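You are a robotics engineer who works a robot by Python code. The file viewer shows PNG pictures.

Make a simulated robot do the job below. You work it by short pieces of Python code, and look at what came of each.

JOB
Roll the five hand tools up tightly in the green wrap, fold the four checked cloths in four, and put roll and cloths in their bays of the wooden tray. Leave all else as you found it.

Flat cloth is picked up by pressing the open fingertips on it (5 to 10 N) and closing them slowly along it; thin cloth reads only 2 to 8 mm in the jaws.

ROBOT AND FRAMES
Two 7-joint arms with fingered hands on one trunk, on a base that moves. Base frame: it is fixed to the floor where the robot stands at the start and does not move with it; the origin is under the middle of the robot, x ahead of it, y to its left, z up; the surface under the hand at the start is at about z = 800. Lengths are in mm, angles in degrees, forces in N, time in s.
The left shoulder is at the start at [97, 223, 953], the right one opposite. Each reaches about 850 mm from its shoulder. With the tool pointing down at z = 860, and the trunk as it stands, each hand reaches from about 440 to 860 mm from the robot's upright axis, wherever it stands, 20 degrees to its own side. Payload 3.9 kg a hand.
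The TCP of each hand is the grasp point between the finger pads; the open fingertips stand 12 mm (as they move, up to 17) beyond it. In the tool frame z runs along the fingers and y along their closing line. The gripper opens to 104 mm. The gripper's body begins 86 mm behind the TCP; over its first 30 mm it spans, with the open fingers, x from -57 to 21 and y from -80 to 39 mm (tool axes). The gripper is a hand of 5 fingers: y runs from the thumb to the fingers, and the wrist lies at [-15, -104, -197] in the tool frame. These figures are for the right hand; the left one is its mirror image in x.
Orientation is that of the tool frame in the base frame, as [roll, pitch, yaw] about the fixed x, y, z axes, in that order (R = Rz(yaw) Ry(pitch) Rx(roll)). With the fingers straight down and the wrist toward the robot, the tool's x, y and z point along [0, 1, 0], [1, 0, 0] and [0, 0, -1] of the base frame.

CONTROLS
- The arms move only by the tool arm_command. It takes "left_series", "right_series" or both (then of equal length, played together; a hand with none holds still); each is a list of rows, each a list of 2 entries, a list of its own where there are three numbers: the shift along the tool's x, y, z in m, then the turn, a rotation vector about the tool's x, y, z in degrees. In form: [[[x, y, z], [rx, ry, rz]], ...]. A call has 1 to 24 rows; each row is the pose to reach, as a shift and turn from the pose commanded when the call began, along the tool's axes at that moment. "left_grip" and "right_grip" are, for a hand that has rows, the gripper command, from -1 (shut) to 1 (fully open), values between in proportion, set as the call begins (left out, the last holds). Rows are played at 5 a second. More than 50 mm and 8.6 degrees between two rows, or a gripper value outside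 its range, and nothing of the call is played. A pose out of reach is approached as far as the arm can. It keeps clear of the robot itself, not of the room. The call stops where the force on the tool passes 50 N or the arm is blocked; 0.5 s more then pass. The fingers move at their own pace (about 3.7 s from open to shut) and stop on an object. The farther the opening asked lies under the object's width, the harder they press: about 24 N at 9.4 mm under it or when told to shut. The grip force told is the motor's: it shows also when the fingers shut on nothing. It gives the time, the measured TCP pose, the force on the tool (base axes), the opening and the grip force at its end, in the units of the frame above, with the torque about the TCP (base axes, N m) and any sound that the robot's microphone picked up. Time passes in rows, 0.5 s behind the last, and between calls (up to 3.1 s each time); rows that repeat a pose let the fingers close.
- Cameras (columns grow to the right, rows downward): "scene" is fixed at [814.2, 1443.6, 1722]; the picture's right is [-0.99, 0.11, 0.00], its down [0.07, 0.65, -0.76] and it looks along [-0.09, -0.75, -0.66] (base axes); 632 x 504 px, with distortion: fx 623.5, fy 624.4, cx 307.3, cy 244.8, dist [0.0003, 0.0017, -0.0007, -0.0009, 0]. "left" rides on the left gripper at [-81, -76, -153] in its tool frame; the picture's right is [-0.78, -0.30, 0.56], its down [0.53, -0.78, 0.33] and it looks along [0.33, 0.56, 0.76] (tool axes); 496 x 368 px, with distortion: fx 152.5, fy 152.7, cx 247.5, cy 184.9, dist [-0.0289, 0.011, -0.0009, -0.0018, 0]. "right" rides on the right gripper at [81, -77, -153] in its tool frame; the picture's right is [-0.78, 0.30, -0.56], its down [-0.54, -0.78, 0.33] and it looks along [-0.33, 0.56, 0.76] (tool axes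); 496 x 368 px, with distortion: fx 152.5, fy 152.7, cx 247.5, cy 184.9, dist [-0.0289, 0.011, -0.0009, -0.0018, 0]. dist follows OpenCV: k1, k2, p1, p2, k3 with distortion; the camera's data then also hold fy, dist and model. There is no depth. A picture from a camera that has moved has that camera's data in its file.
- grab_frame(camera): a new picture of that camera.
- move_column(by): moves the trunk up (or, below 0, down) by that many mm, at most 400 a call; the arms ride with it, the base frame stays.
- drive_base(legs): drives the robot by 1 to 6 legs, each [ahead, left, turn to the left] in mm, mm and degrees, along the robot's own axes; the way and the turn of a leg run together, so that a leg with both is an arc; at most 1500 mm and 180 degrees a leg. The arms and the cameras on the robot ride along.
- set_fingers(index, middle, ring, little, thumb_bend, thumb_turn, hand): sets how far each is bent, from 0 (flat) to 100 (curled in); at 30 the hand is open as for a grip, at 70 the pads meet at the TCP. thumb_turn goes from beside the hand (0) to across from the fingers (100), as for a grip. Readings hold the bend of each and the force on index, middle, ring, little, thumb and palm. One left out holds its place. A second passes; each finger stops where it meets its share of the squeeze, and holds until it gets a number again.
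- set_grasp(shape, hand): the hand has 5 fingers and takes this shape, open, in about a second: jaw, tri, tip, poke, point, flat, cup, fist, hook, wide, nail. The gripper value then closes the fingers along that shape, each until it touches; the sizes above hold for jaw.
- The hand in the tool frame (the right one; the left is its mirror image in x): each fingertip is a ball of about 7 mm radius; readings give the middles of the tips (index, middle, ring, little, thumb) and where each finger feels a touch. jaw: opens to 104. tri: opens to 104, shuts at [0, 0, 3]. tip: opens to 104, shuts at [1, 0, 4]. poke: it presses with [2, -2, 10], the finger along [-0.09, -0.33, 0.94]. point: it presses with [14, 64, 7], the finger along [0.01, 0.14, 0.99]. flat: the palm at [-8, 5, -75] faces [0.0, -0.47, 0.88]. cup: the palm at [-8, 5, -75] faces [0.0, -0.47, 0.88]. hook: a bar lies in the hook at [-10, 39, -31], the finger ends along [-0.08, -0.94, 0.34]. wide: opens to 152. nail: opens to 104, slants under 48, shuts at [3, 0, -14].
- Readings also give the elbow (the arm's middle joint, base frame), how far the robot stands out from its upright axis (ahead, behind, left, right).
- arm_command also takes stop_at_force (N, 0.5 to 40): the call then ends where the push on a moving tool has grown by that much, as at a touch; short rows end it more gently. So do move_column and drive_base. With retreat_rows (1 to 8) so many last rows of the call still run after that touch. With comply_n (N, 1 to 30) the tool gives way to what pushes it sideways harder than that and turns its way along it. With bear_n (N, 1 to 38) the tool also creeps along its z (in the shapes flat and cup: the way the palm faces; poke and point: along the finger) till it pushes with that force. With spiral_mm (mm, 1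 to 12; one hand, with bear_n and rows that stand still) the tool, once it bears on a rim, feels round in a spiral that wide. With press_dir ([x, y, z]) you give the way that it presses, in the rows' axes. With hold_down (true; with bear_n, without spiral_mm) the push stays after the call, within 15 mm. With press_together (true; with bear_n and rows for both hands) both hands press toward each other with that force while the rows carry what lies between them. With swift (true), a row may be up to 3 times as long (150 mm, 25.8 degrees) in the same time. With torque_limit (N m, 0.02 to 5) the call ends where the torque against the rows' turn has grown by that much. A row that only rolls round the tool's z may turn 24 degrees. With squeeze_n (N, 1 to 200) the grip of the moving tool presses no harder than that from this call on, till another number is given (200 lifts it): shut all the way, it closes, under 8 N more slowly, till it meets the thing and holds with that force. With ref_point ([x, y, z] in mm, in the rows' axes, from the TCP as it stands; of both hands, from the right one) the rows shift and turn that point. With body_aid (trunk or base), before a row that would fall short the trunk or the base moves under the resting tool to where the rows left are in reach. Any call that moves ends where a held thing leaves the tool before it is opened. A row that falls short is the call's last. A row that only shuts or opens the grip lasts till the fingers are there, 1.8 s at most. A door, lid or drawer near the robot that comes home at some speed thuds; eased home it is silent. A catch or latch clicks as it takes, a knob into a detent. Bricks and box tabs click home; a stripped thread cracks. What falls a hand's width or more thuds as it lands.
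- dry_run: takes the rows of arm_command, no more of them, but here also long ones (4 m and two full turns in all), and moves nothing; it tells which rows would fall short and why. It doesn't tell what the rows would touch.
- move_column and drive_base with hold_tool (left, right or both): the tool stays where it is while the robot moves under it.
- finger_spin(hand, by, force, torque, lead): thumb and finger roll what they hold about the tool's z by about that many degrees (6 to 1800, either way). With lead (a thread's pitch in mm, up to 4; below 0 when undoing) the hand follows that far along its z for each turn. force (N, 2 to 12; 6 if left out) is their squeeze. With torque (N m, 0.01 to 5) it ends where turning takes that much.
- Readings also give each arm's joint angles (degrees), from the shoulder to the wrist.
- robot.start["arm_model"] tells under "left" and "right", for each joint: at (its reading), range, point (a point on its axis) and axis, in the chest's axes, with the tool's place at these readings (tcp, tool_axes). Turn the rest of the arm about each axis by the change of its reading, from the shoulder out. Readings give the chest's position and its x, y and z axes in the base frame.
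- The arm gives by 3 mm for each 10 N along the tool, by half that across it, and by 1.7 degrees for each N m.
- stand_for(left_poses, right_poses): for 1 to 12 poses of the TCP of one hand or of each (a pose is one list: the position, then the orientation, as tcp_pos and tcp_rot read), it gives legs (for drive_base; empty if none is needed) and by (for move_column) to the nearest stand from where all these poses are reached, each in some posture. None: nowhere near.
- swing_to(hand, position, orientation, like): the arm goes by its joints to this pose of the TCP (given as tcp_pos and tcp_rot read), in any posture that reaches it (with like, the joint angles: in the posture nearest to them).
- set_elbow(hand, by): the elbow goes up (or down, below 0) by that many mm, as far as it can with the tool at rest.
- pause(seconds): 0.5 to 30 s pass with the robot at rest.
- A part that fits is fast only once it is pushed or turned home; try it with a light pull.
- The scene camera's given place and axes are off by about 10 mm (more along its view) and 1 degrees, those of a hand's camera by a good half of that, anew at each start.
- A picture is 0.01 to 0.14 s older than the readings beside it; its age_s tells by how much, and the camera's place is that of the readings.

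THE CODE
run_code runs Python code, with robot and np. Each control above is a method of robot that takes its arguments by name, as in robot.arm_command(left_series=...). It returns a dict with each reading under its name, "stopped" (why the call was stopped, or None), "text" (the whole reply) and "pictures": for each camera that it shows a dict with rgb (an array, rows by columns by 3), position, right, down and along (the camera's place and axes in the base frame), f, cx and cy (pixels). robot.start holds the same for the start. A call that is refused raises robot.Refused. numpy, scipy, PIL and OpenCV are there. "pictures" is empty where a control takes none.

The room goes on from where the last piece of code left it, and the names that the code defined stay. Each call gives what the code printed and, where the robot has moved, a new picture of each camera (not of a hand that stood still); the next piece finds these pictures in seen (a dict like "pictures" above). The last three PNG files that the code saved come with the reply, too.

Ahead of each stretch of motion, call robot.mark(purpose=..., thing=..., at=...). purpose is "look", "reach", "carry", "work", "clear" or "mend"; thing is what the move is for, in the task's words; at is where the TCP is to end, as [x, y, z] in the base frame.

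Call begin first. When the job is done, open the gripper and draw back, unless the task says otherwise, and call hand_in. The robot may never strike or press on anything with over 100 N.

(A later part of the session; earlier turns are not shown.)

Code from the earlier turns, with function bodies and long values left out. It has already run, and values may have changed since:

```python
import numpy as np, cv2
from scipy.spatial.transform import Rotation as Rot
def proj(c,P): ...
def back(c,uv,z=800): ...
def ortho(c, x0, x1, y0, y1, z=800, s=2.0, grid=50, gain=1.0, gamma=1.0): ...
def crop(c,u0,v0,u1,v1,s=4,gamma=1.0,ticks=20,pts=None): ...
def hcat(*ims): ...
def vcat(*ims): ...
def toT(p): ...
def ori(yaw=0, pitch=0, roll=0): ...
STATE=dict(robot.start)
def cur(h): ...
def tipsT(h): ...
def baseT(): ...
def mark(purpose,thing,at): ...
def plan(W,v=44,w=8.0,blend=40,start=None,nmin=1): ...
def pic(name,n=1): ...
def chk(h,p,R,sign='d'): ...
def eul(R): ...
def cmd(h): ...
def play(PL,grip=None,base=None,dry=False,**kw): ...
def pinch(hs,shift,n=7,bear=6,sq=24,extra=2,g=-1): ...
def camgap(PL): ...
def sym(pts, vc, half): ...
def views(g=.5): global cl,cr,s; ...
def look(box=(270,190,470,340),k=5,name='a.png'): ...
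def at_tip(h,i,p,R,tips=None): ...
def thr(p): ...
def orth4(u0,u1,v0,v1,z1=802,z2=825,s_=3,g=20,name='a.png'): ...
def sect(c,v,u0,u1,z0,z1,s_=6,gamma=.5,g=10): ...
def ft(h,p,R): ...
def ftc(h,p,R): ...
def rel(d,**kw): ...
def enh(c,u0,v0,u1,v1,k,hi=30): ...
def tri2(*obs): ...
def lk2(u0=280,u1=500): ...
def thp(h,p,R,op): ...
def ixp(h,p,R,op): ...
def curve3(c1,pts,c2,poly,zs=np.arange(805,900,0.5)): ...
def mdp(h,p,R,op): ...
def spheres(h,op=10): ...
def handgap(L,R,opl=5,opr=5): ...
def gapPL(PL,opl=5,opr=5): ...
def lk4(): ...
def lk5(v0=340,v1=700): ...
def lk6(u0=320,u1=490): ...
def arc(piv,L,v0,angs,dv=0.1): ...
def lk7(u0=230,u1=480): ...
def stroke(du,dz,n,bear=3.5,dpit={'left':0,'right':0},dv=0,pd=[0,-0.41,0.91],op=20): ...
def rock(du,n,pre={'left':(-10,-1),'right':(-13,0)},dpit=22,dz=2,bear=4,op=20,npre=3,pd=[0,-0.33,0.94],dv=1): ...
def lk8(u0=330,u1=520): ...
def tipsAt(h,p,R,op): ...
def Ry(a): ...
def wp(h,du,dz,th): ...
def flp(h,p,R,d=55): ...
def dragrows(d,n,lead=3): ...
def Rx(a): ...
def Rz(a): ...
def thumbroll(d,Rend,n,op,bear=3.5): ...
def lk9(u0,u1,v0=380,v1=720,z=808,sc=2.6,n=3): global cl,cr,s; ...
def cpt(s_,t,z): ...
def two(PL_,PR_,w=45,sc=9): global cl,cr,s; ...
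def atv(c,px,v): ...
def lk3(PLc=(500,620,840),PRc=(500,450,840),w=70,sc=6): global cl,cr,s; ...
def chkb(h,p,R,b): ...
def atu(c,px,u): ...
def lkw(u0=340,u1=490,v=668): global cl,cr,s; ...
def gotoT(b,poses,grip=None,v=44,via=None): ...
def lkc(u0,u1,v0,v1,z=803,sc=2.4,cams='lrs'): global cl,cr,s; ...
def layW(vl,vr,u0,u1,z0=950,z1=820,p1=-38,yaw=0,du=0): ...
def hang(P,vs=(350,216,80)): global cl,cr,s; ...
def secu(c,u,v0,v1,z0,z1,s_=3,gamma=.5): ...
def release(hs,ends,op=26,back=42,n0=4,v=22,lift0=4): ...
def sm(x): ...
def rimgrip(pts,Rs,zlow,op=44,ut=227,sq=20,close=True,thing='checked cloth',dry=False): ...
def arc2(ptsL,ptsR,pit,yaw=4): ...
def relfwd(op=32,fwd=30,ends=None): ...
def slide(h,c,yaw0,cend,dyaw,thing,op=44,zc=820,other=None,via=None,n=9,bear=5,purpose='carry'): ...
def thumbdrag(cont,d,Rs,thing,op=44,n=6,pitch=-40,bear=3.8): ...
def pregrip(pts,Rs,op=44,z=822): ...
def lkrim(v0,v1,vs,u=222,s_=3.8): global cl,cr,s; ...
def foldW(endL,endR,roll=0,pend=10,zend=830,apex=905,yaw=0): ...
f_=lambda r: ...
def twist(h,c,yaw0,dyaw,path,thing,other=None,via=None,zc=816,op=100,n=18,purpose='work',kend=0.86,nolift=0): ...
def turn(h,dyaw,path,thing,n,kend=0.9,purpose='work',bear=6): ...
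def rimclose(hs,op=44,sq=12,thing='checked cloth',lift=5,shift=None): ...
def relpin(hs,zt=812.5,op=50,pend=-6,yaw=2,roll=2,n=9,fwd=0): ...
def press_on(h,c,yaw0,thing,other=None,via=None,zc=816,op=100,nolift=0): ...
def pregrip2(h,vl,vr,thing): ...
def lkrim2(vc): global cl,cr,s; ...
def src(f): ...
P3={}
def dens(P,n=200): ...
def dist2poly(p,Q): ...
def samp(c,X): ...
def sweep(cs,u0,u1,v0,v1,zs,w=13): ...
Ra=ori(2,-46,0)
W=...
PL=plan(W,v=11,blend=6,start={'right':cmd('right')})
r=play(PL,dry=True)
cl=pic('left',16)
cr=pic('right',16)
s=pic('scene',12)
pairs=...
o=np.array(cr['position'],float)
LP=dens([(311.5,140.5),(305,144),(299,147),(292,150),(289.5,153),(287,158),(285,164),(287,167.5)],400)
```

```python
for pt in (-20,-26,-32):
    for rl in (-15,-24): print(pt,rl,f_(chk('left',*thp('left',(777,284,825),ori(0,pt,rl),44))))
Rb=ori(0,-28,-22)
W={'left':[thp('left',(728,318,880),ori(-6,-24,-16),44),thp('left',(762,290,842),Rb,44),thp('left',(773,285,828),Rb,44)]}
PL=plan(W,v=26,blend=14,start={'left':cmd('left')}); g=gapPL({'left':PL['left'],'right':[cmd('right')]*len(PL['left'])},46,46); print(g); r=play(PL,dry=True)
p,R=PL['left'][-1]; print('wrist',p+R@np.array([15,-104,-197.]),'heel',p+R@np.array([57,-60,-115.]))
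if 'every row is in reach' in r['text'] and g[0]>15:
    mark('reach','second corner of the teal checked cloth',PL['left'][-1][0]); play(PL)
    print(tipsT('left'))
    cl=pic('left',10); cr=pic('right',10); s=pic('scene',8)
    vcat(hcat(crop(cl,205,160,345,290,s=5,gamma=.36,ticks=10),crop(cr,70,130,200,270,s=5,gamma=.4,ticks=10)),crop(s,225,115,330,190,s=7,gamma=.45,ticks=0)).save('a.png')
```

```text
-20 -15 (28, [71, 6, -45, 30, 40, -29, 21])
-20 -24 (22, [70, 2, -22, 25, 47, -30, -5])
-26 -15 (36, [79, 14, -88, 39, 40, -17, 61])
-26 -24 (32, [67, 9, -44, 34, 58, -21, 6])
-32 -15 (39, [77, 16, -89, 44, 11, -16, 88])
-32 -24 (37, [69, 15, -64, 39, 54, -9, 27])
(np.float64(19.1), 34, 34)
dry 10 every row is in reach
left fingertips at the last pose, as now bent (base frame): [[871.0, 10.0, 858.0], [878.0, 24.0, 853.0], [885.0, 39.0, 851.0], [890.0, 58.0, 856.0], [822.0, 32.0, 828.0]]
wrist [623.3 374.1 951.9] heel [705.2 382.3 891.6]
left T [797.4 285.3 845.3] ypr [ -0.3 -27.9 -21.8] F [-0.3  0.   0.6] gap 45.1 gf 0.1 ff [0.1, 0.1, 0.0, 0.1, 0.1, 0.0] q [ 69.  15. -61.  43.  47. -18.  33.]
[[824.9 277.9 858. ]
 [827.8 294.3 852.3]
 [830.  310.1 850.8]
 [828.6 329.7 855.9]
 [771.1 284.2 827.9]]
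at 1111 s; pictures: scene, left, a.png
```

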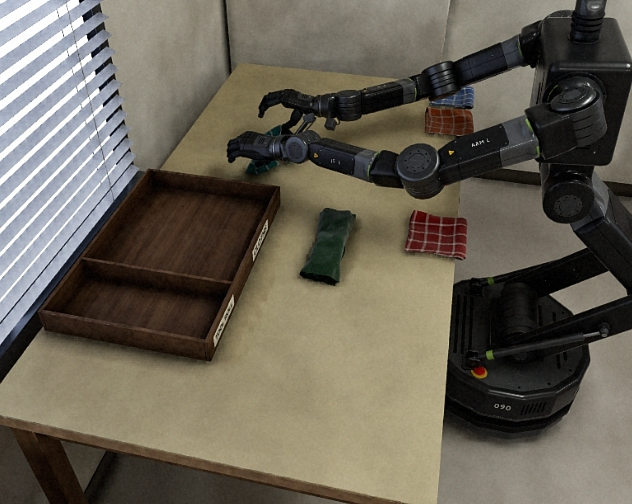

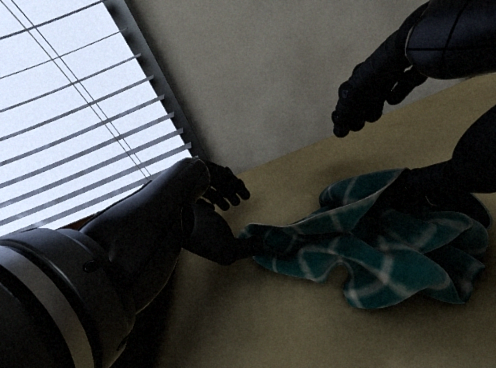

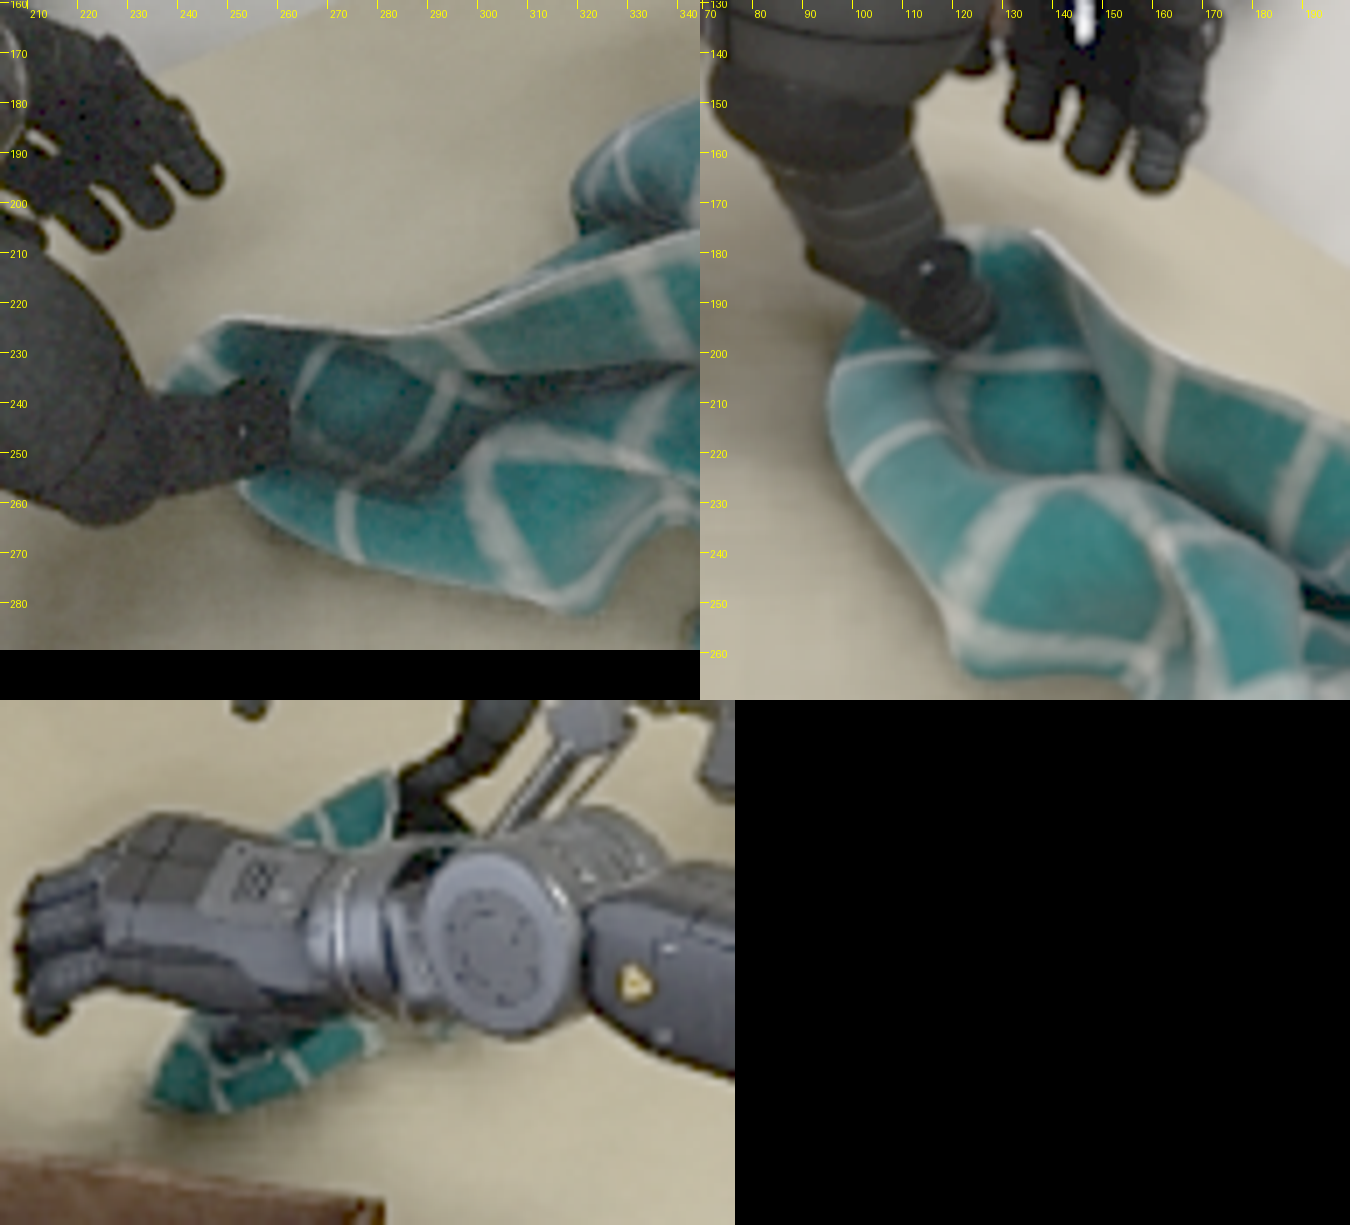

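```python
rimclose(['left'],thing='second corner of the teal checked cloth',lift=-4,shift={'left':(6,2,0)},sq=12)
cl=pic('left',10); cr=pic('right',10); s=pic('scene',8)
vcat(hcat(crop(cl,205,170,345,290,s=5,gamma=.36,ticks=10),crop(cr,70,130,200,270,s=5,gamma=.4,ticks=10)),hcat(crop(cl,330,140,470,260,s=5,gamma=.3,ticks=10),crop(cr,180,190,310,310,s=5,gamma=.28,ticks=10))).save('a.png')
```

```text
left T [784.7 287.9 831.7] ypr [ -0.3 -27.9 -21.8] F [ 0.  -0.1  0.7] gap 0.0 gf 12.0 ff [0.1, 0.0, 0.0, 0.1, 0.0, 0.1] q [ 66.  17. -58.  47.  40. -18.  36.]
[[789.4 279.5 831.8]
 [790.8 296.2 824.6]
 [789.2 314.5 822.6]
 [780.4 285.6 824.1]]
at 1114 s; pictures: scene, left, a.png
```

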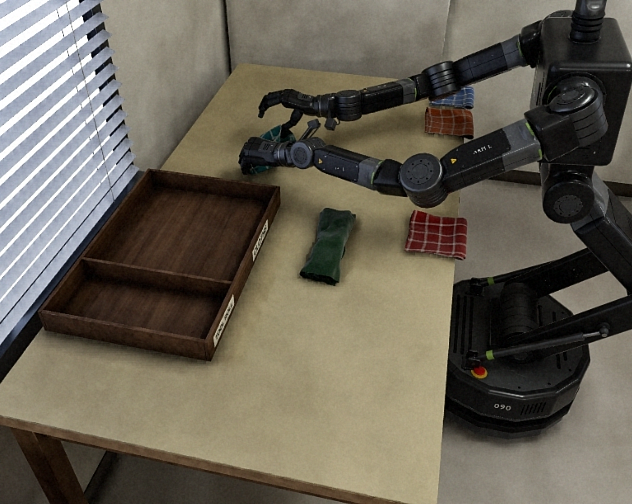

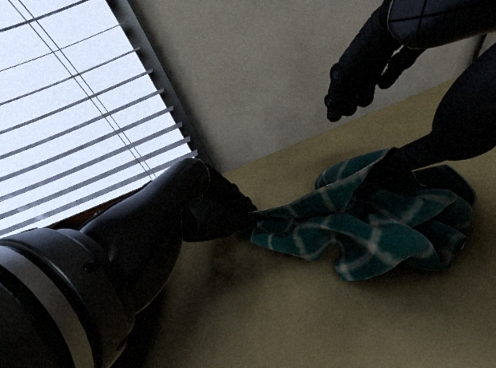

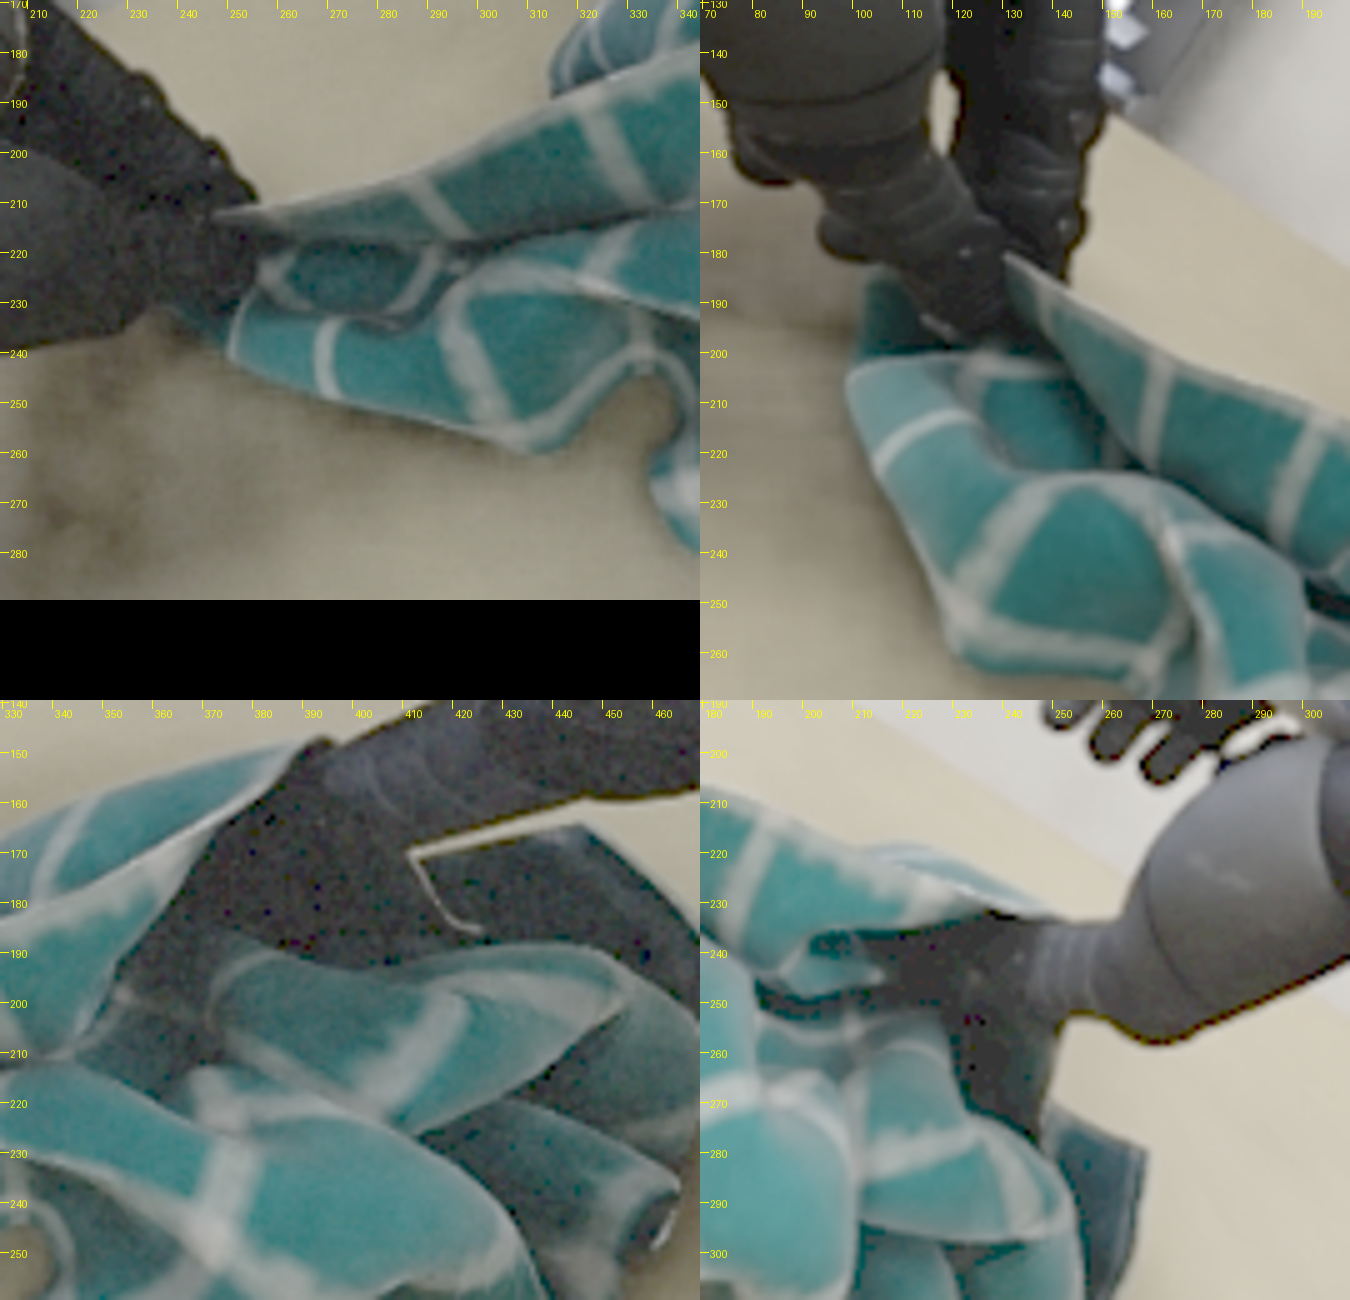

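```python
W={'left':[(np.array([768,297,852.]),ori(0,-34,-16)),(np.array([745,312,868.]),ori(0,-40,-10))],
   'right':[thp('right',(756,148,861),Ra,44),thp('right',(759,137,862),Ra,44)]}
PL=plan(W,v=9,blend=6,start={h:cmd(h) for h in W}); g=gapPL(PL,5,46); print(g); r=play(PL,dry=True)
def lkA():
    global cl,cr,s
    cl=pic('left',10); cr=pic('right',10); s=pic('scene',8); t=tipsT('right')[4]
    a=proj(cl,t[None])[0].astype(int); c=proj(s,t[None])[0].astype(int)
    vcat(hcat(crop(cl,a[0]-60,a[1]-35,a[0]+50,a[1]+55,s=6,gamma=.3,ticks=10),crop(cr,170,200,290,300,s=5.4,gamma=.3,ticks=10)),hcat(crop(s,c[0]-40,c[1]-30,c[0]+40,c[1]+35,s=8,gamma=.4,ticks=0),crop(cl,200,130,470,330,s=2.6,gamma=.35,ticks=0))).save('a.png')
if 'every row is in reach' in r['text'] and g[0]>15:
    mark('work','teal checked cloth',PL['right'][-1][0]); play(PL); print(tipsT('right')[4]); lkA()
```

```text
(np.float64(-4.5), 34, 34)
dry 9 every row is in reach
left fingertips at the last pose, as now bent (base frame): [[807.0, 56.0, 869.0], [813.0, 74.0, 865.0], [816.0, 91.0, 865.0], [817.0, 109.0, 874.0], [803.0, 66.0, 863.0]]
right fingertips at the last pose, as now bent (base frame): [[806.0, -111.0, 905.0], [801.0, -127.0, 905.0], [794.0, -142.0, 908.0], [783.0, -154.0, 918.0], [763.0, -105.0, 862.0]]
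at 1114 s; pictures: scene
```

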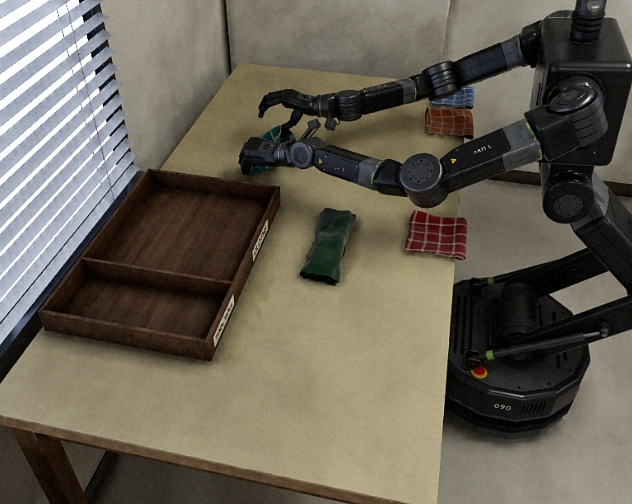

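```python
W={'left':[(np.array([768,298,852.]),ori(0,-31,-25)),(np.array([745,313,870.]),ori(0,-36,-24))],
   'right':[thp('right',(756,147,861),ori(2,-46,4),44),thp('right',(759,137,862),ori(2,-46,6),44)]}
PL=plan(W,v=9,blend=6,start={h:cmd(h) for h in W}); g=gapPL(PL,5,46); print(g); r=play(PL,dry=True)
p,R=PL['left'][-1]; print('wrist',p+R@np.array([15,-104,-197.]),'heel',p+R@np.array([57,-60,-115.]))
if 'every row is in reach' in r['text'] and g[0]>15:
    mark('work','teal checked cloth',PL['right'][-1][0]); play(PL); print(tipsT('right')[4]); lkA()
```

```text
(np.float64(10.2), 34, 34)
dry 9 every row is in reach
left fingertips at the last pose, as now bent (base frame): [[806.0, 57.0, 873.0], [814.0, 73.0, 865.0], [819.0, 89.0, 862.0], [823.0, 107.0, 867.0], [802.0, 66.0, 865.0]]
right fingertips at the last pose, as now bent (base frame): [[805.0, -111.0, 906.0], [802.0, -127.0, 904.0], [796.0, -143.0, 906.0], [786.0, -156.0, 915.0], [763.0, -105.0, 862.0]]
wrist [558.7 406.8 949.5] heel [648.3 411.8 901. ]
at 1114 s; pictures: scene
```

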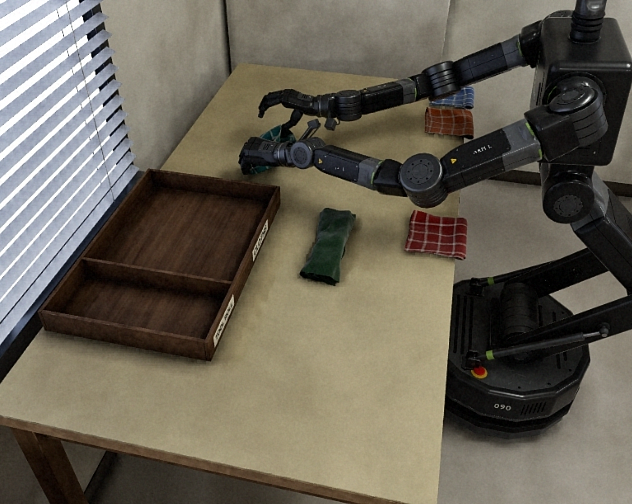

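```python
g0=gapPL({h:[cmd(h)] for h in PL},5,46)[0]
gs=[gapPL({h:[PL[h][i]] for h in PL},5,46)[0] for i in range(len(PL['left']))]; print(g0,gs)
if min(gs)>=g0-0.5 and min(gs)>8:
    mark('work','teal checked cloth',PL['right'][-1][0]); play(PL); print(tipsT('right')[4]); lkA()
```

```text
7.2 [np.float64(10.2), np.float64(17.4), np.float64(26.2), np.float64(36.2), np.float64(42.8), np.float64(50.0), np.float64(57.8), np.float64(63.5), np.float64(66.5)]
left T [744.6 313.  870.7] ypr [ -0.4 -35.8 -23.8] F [-0.3 -0.5  0.7] gap 0.0 gf 12.1 ff [0.1, 0.0, 0.1, 0.0, 0.1, 0.1] q [ 55.  26. -48.  70.  26. -21.  44.]
right T [777.3 136.  886.5] ypr [  2.  -45.8   5.9] F [-1.6 -0.1 -1.9] gap 46.2 gf 0.0 ff [0.1, 0.0, 0.0, 0.1, 0.0, 0.1] q [ 62.  11. -59.  60. -24. -34.  81.]
[758.1 135.9 862.8]
at 1116 s; pictures: scene, right, left, a.png
```

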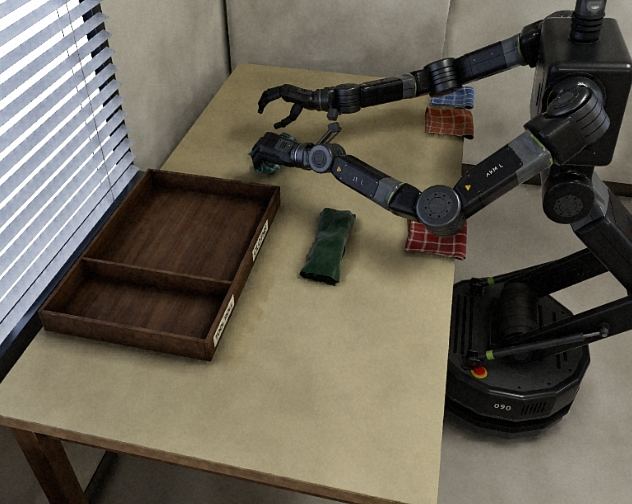

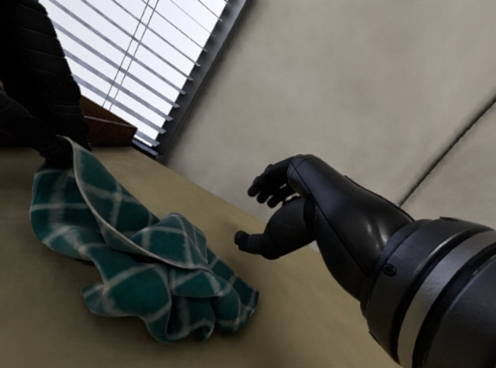

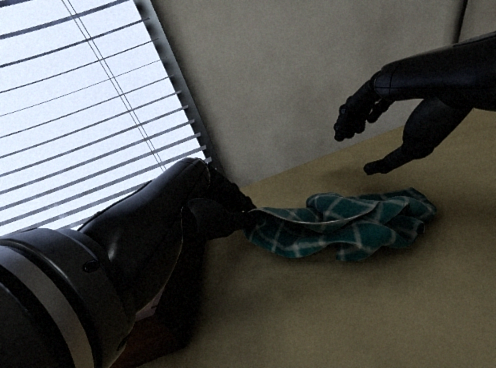

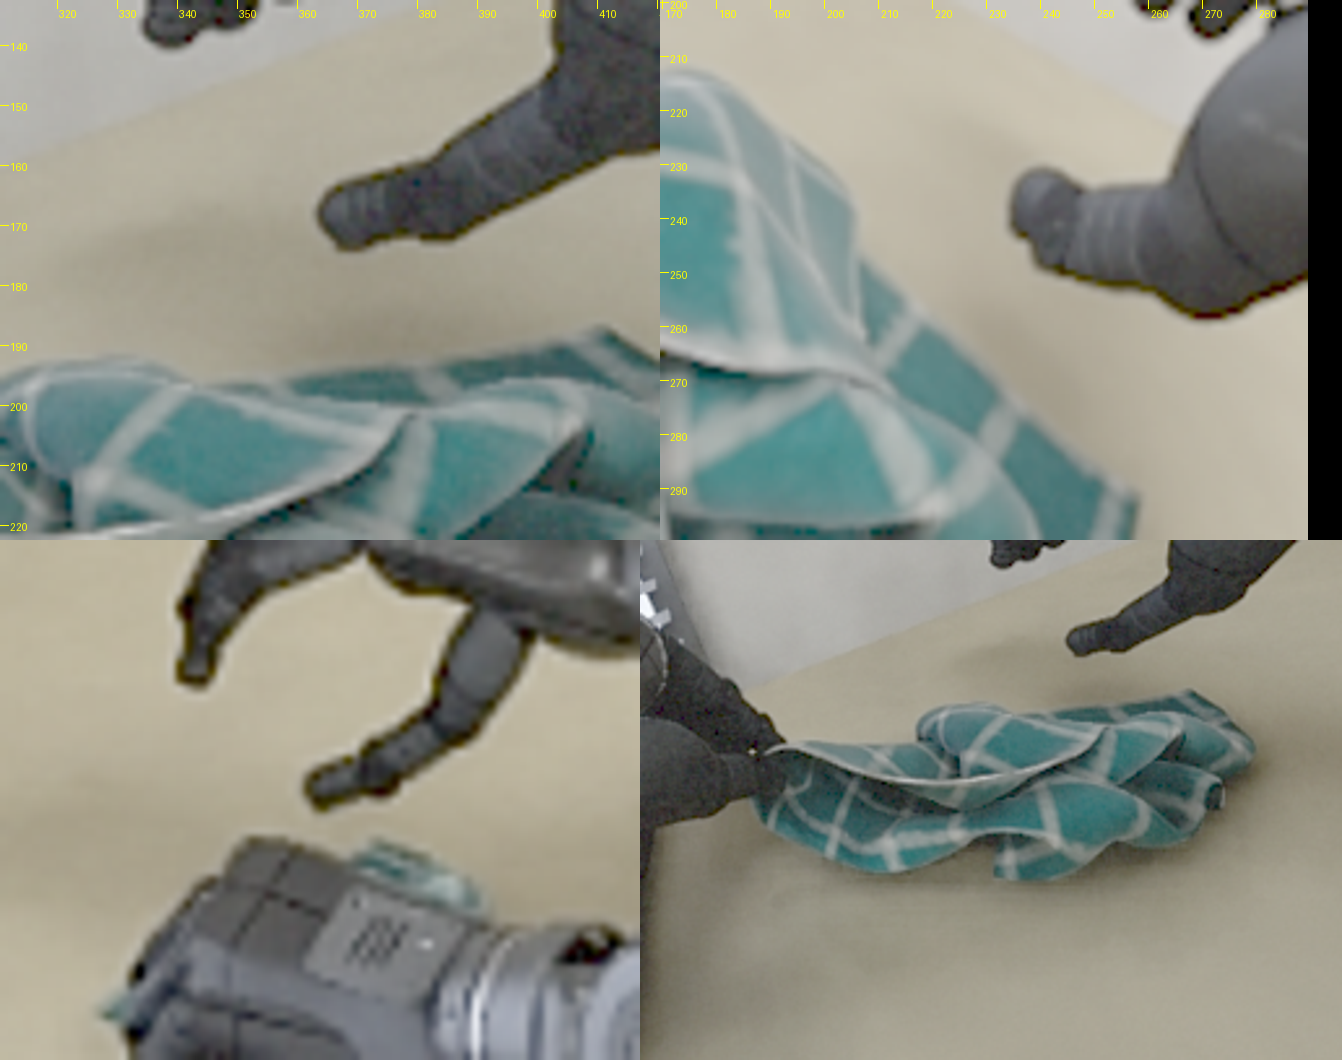

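```python
def Rh(psi,t=0,lean=0):
    a,b=np.radians([psi,t]); z=np.array([np.cos(a)*np.cos(b),np.sin(a)*np.cos(b),-np.sin(b)]); y=np.array([np.sin(a),-np.cos(a),0.])
    return np.c_[np.cross(y,z),y,z]@Rot.from_euler('z',lean,degrees=True).as_matrix()
for psi in (20,45,70):
    for t in (0,25,45): print(psi,t,f_(chk('right',np.array([600,150,915.]),Rh(psi,t))), f_(chk('right',np.array([520,60,930.]),Rh(psi,t))))
for y in (-20,0,20):
    for pt in (-30,-45): print(y,pt,f_(chk('left',np.array([620,240,1130.]),ori(y,pt,-10))))
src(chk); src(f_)
```

```text
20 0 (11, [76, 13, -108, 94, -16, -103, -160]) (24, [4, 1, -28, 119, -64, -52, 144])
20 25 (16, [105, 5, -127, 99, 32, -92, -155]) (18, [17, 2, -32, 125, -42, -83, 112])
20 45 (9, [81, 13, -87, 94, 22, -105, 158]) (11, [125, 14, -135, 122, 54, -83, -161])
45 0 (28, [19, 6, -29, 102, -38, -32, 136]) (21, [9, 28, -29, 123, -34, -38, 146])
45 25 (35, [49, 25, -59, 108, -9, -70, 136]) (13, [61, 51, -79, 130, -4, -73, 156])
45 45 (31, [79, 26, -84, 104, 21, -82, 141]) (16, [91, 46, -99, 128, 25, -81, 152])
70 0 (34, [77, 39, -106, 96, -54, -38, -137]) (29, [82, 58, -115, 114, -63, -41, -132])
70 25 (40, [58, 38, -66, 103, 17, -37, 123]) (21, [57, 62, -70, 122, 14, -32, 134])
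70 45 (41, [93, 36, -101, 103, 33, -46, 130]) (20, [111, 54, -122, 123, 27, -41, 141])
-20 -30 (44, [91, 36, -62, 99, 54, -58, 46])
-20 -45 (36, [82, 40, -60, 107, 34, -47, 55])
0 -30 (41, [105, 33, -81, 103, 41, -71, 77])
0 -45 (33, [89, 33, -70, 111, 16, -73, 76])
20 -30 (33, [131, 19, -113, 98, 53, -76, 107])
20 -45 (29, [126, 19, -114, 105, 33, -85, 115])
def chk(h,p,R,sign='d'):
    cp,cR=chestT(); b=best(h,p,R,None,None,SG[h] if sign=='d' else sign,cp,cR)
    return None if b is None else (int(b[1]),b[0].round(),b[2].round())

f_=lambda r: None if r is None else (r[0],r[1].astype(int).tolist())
at 1116 s; pictures: none, as the robot has not moved
```

```python
W={'left':[(np.array([728,296,950.]),ori(0,-38,-20)),(np.array([690,270,1060.]),ori(0,-40,-14)),(np.array([630,262,1130.]),ori(0,-40,-10))],
   'right':[(np.array([735,85,915.]),ori(8,-42,14)),(np.array([660,40,940.]),ori(20,-34,32)),(np.array([580,40,950.]),Rh(50,38))]}
PL=plan(W,v=26,blend=30,start={h:cmd(h) for h in W}); g=gapPL(PL,5,46); print(g,len(PL['left'])); r=play(PL,dry=True)
if 'every row is in reach' in r['text'] and g[0]>15:
    mark('work','teal checked cloth',PL['left'][-1][0]); play(PL); print(toT(STATE['right_elbow']))
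    cl=pic('left',8); cr=pic('right',8); s=pic('scene',8)
    vcat(hcat(sect(s,230,520,760,790,1160,s_=2.2),secu(cl,640,100,380,790,1160,s_=2.2,gamma=.4)),crop(cr,60,20,360,280,s=3,gamma=.4,ticks=20)).save('a.png')
```

```text
(np.float64(79.1), 34, 34) 16
dry 16 every row is in reach
left fingertips at the last pose, as now bent (base frame): [[682.0, 44.0, 1131.0], [687.0, 62.0, 1127.0], [690.0, 79.0, 1127.0], [691.0, 97.0, 1135.0], [677.0, 54.0, 1124.0]]
right fingertips at the last pose, as now bent (base frame): [[585.0, -164.0, 953.0], [576.0, -169.0, 939.0], [565.0, -176.0, 929.0], [550.0, -188.0, 925.0], [549.0, -114.0, 949.0]]
left T [ 628.7  261.9 1130.4] ypr [ -0.1 -39.9 -10.1] F [-0.  -0.5  0.3] gap 0.0 gf 11.6 ff [0.0, 0.0, 0.1, 0.0, 0.0, 0.0] q [ 72.  23. -41. 108.  15. -79.  50.]
right T [579.6  39.9 950.5] ypr [-39.8   0.   52.1] F [-1.3  0.3 -2.5] gap 46.2 gf 0.1 ff [0.1, 0.0, 0.0, 0.1, 0.0, 0.0] q [ 58.  46. -56. 118.  21. -70. 122.]
[ 236.4 -268.1  986. ]
at 1122 s; pictures: scene, right, left, a.png
```

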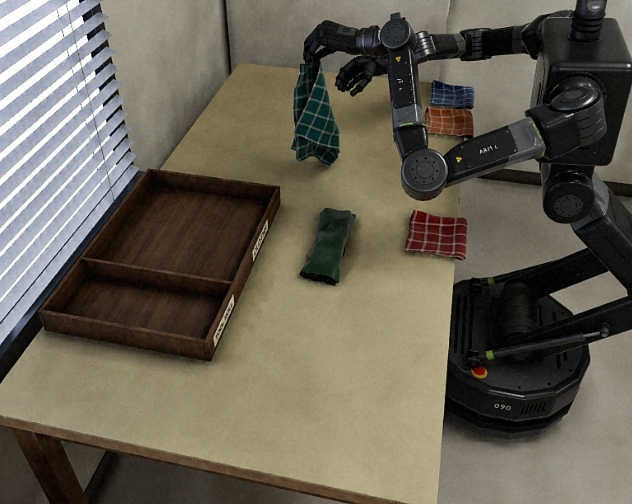

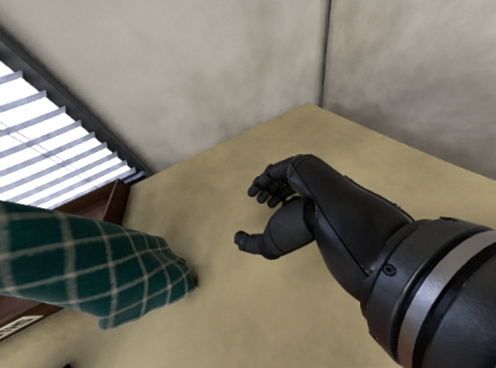

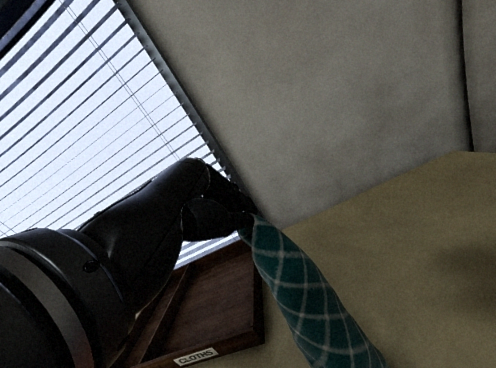

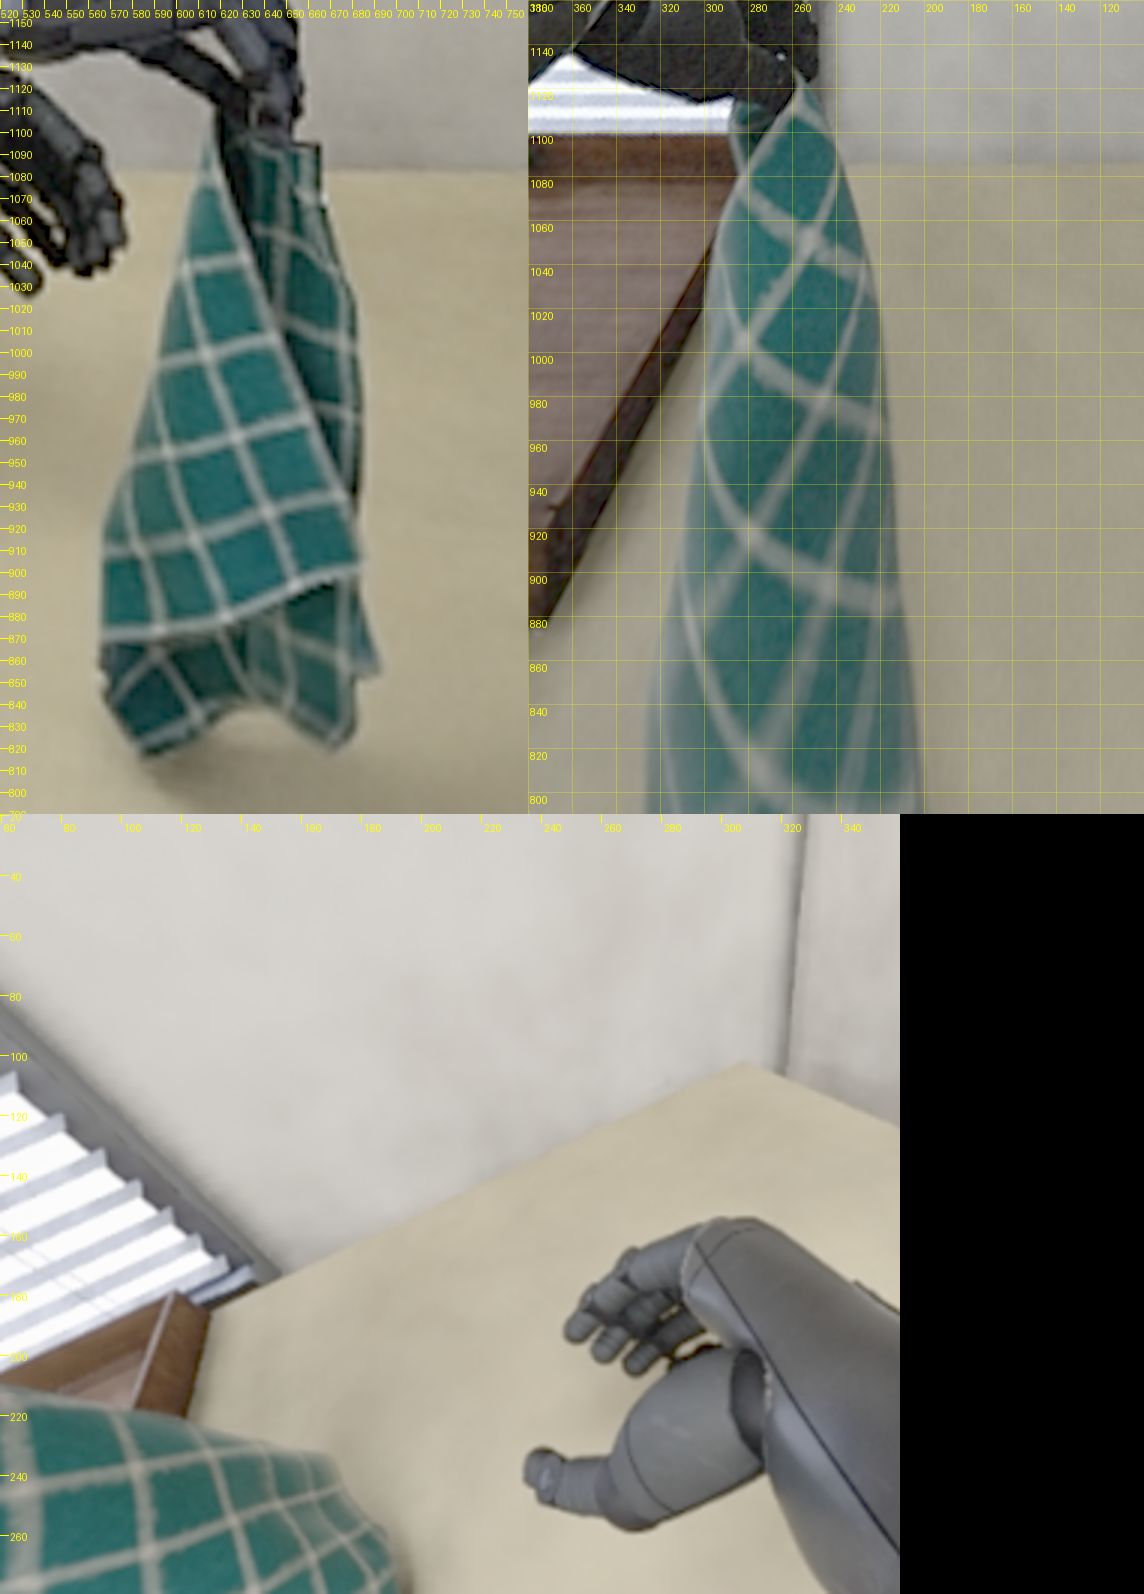

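```python
print(cur('left')[0],cur('right')[0],baseT())
for y in (-70,-85,-100):
    for P in ((500,230,1150),(560,230,1150)):
        print(y,P,[f_(chk('left',np.array(P,float),ori(y,pt,-10))) for pt in (-25,-40)])
for psi in (80,95,110):
    for t in (10,35): print(psi,t,f_(chk('right',np.array([535,190,945.]),Rh(psi,t))), f_(chk('right',np.array([595,190,945.]),Rh(psi,t))))
crop(s,280,45,355,175,s=9,gamma=.45,ticks=10).save('a.png')
```

```text
[ 628.7  261.9 1130.4] [579.6  39.9 950.5] [  6.2 177.1  -0.4]
-70 (500, 230, 1150) [(47, [93, 40, -57, 91, 117, -65, -17]), (47, [70, 33, -29, 96, 106, -66, -19])]
-70 (560, 230, 1150) [(44, [93, 31, -55, 74, 116, -71, -26]), (50, [79, 31, -39, 80, 114, -64, -30])]
-85 (500, 230, 1150) [(37, [93, 33, -56, 77, 127, -78, -34]), (38, [78, 32, -39, 82, 125, -73, -37])]
-85 (560, 230, 1150) [(32, [99, 25, -63, 56, 131, -82, -45]), (33, [83, 23, -38, 62, 122, -82, -45])]
-100 (500, 230, 1150) [(24, [99, 27, -65, 62, 140, -89, -50]), (24, [87, 27, -50, 65, 139, -87, -52])]
-100 (560, 230, 1150) [(15, [107, 14, -78, 31, 148, -99, -65]), (17, [95, 16, -54, 36, 140, -98, -63])]
80 10 (33, [48, 38, -60, 110, 11, -23, 128]) (47, [50, 31, -54, 97, 33, -19, 104])
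80 35 (30, [86, 40, -93, 114, 27, -41, 131]) (44, [83, 36, -87, 100, 37, -35, 117])
95 10 (44, [83, 43, -102, 100, -90, -10, -108]) (54, [56, 32, -58, 84, 107, -21, 33])
95 35 (39, [92, 41, -100, 105, 53, -20, 103]) (54, [80, 35, -81, 90, 76, -28, 69])
110 10 (50, [49, 30, -45, 86, 113, -41, 21]) (44, [55, 21, -42, 67, 115, -49, 13])
110 35 (50, [79, 39, -80, 93, 103, -31, 38]) (52, [78, 31, -76, 76, 112, -38, 24])
at 1122 s; pictures: a.png
```

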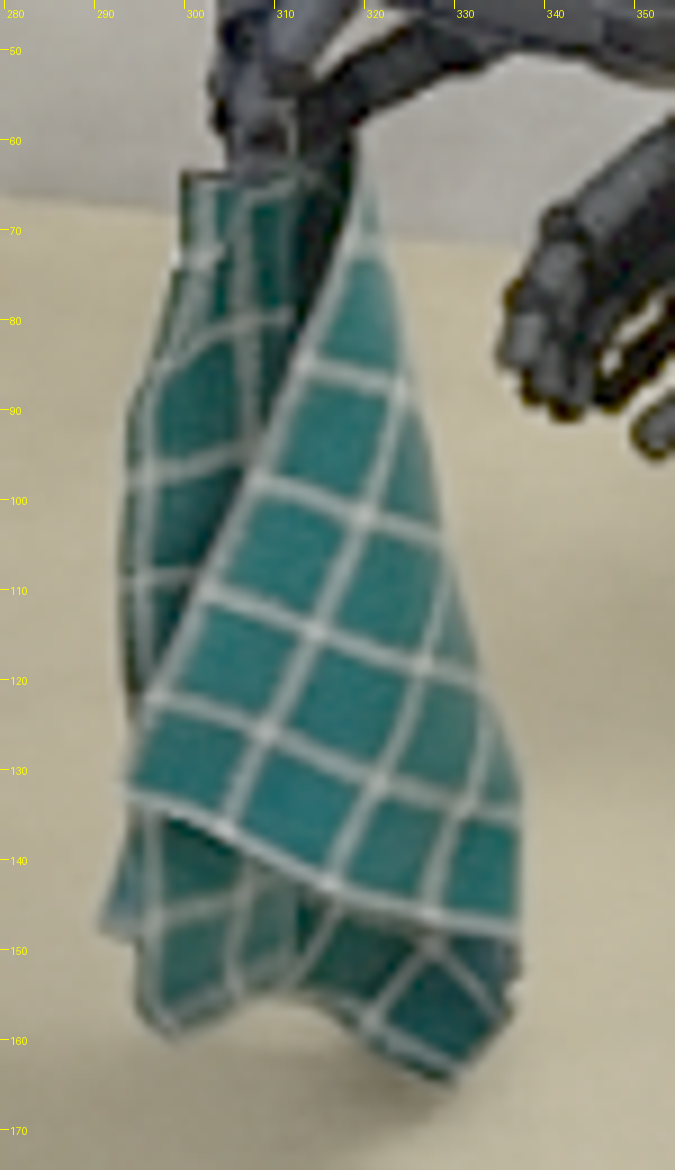

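```python
W={'left':[(np.array([575,250,1148.]),ori(-42,-40,-10)),(np.array([510,238,1152.]),ori(-85,-40,-10))],
   'right':[(np.array([565,50,950.]),Rh(70,34)),(np.array([550,85,952.]),Rh(92,30))]}
PL=plan(W,v=20,w=6,blend=30,start={h:cmd(h) for h in W}); g=gapPL(PL,5,46); print(g,len(PL['left'])); r=play(PL,dry=True)
if 'every row is in reach' in r['text'] and g[0]>15:
    mark('reach','free corner of the teal checked cloth',PL['right'][-1][0]); play(PL); print(toT(STATE['right_elbow']))
    cl=pic('left',8); cr=pic('right',8); s=pic('scene',8)
    c=proj(s,np.array([[520,220,990.]]))[0].astype(int)
    hcat(crop(s,c[0]-45,c[1]-70,c[0]+45,c[1]+70,s=7,gamma=.45,ticks=10),crop(cr,0,100,280,368,s=3.4,gamma=.4,ticks=20)).save('a.png')
```

```text
(np.float64(166.0), 34, 34) 16
dry 16 every row is in reach
left fingertips at the last pose, as now bent (base frame): [[547.0, 64.0, 1153.0], [565.0, 60.0, 1148.0], [583.0, 59.0, 1149.0], [601.0, 60.0, 1157.0], [557.0, 70.0, 1146.0]]
right fingertips at the last pose, as now bent (base frame): [[579.0, -92.0, 956.0], [577.0, -100.0, 941.0], [574.0, -111.0, 929.0], [571.0, -129.0, 922.0], [520.0, -79.0, 951.0]]
left T [ 509.   237.5 1152.8] ypr [-85.1 -40.1 -10. ] F [-0.2  0.3  0.2] gap 0.0 gf 11.6 ff [0.0, 0.0, 0.0, 0.0, 0.0, 0.0] q [ 74.  25. -27.  80. 115. -82. -34.]
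right T [549.6  85.  952.7] ypr [ 1.9  0.1 59.9] F [-0.6  0.8 -1.9] gap 46.2 gf 0.2 ff [0.0, 0.1, 0.1, 0.0, 0.1, 0.0] q [ 68.  55. -70. 104.  85. -26.  59.]
[ 224.8 -300.2 1035. ]
at 1129 s; pictures: scene, right, left, a.png
```

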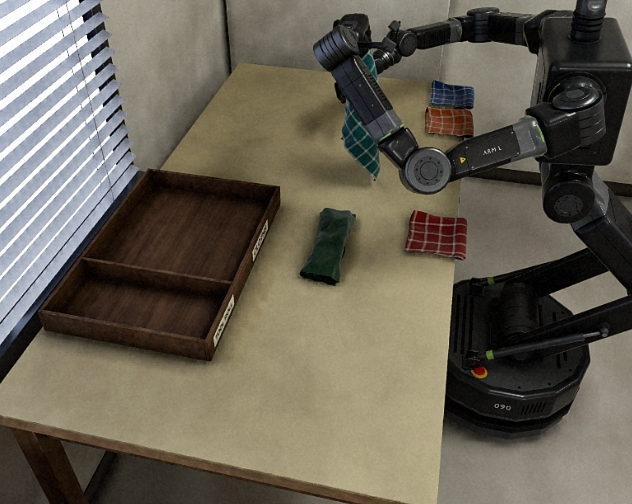

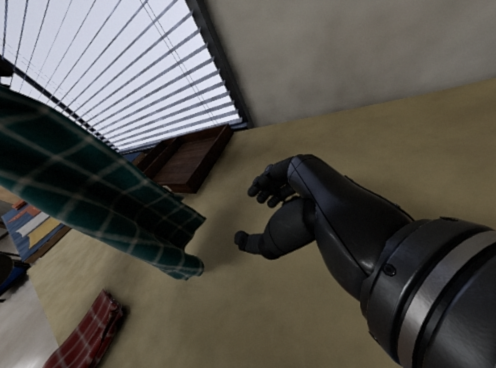

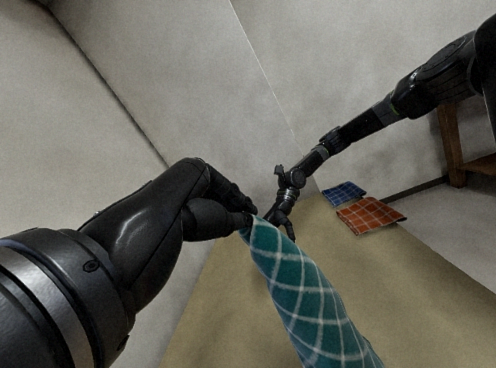

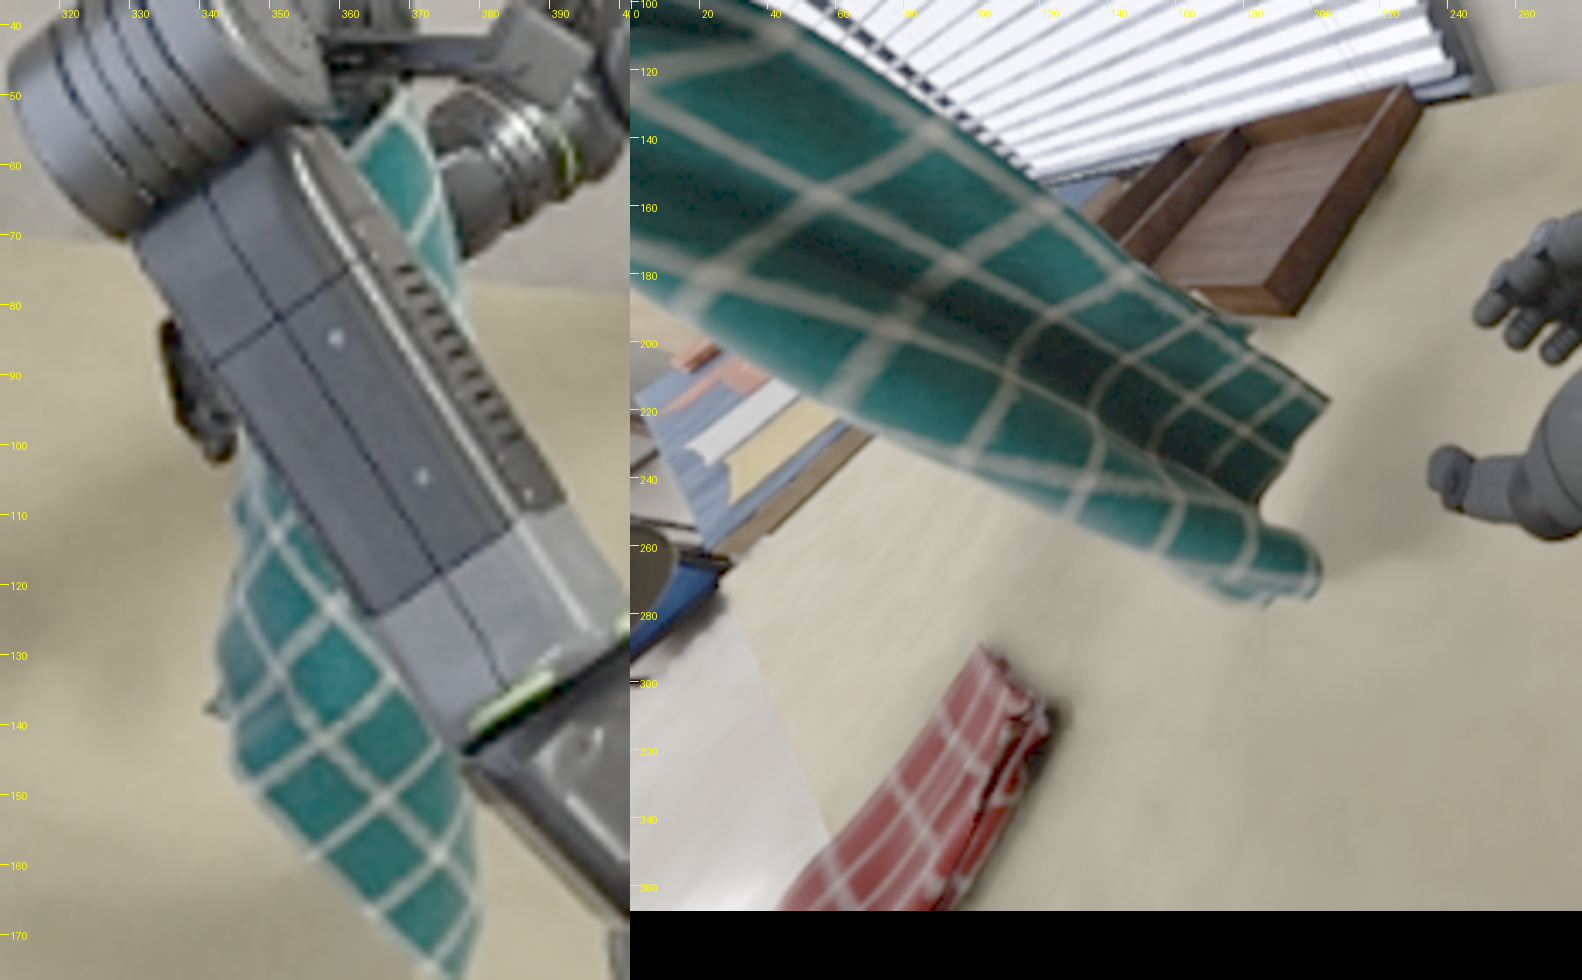

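```python
cr=pic('right',16); s=pic('scene',12)
p_old=np.array([628.7,261.9,1130.4]); p_new=cur('left')[0]; Q=Rz(-85)
so=dict(s); so['position']=p_new+Q@(np.array(s['position'])-p_old)
for k in ('right','down','along'): so[k]=Q@np.array(s[k])
print('A',tri2((so,293.5,132.5),(cr,183,197)),'A?',tri2((so,293.5,132.5),(cr,205,217)))
print('D',tri2((so,291,147),(cr,205,217)),tri2((s,341,137.3),(cr,205,217)),tri2((s,341,137.3),(cr,183,197)),tri2((s,341,137.3),(so,291,147)),tri2((s,341,137.3),(so,293.5,132.5)))
print(cr['position'])
hcat(crop(cr,120,150,220,250,s=9,gamma=.33,ticks=10),crop(s,330,95,370,160,s=13,gamma=.45,ticks=10)).save('a.png')
```

```text
A (array([555.5, 203.8, 967.5]), [2.5, 2.5]) A? (array([534.1, 183.2, 942. ]), [17.5, 17.5])
D (array([548. , 192.3, 918.5]), [4.0, 4.0]) (array([559.2, 213.3, 895. ]), [0.3, 0.3]) (array([564.5, 256.8, 927.2]), [13.7, 13.7]) (array([553.9, 204.8, 908.7]), [17.0, 17.0]) (array([546.3, 216. , 932.5]), [32.4, 32.4])
[ 477.8   -8.7 1098. ]
at 1129 s; pictures: a.png
```

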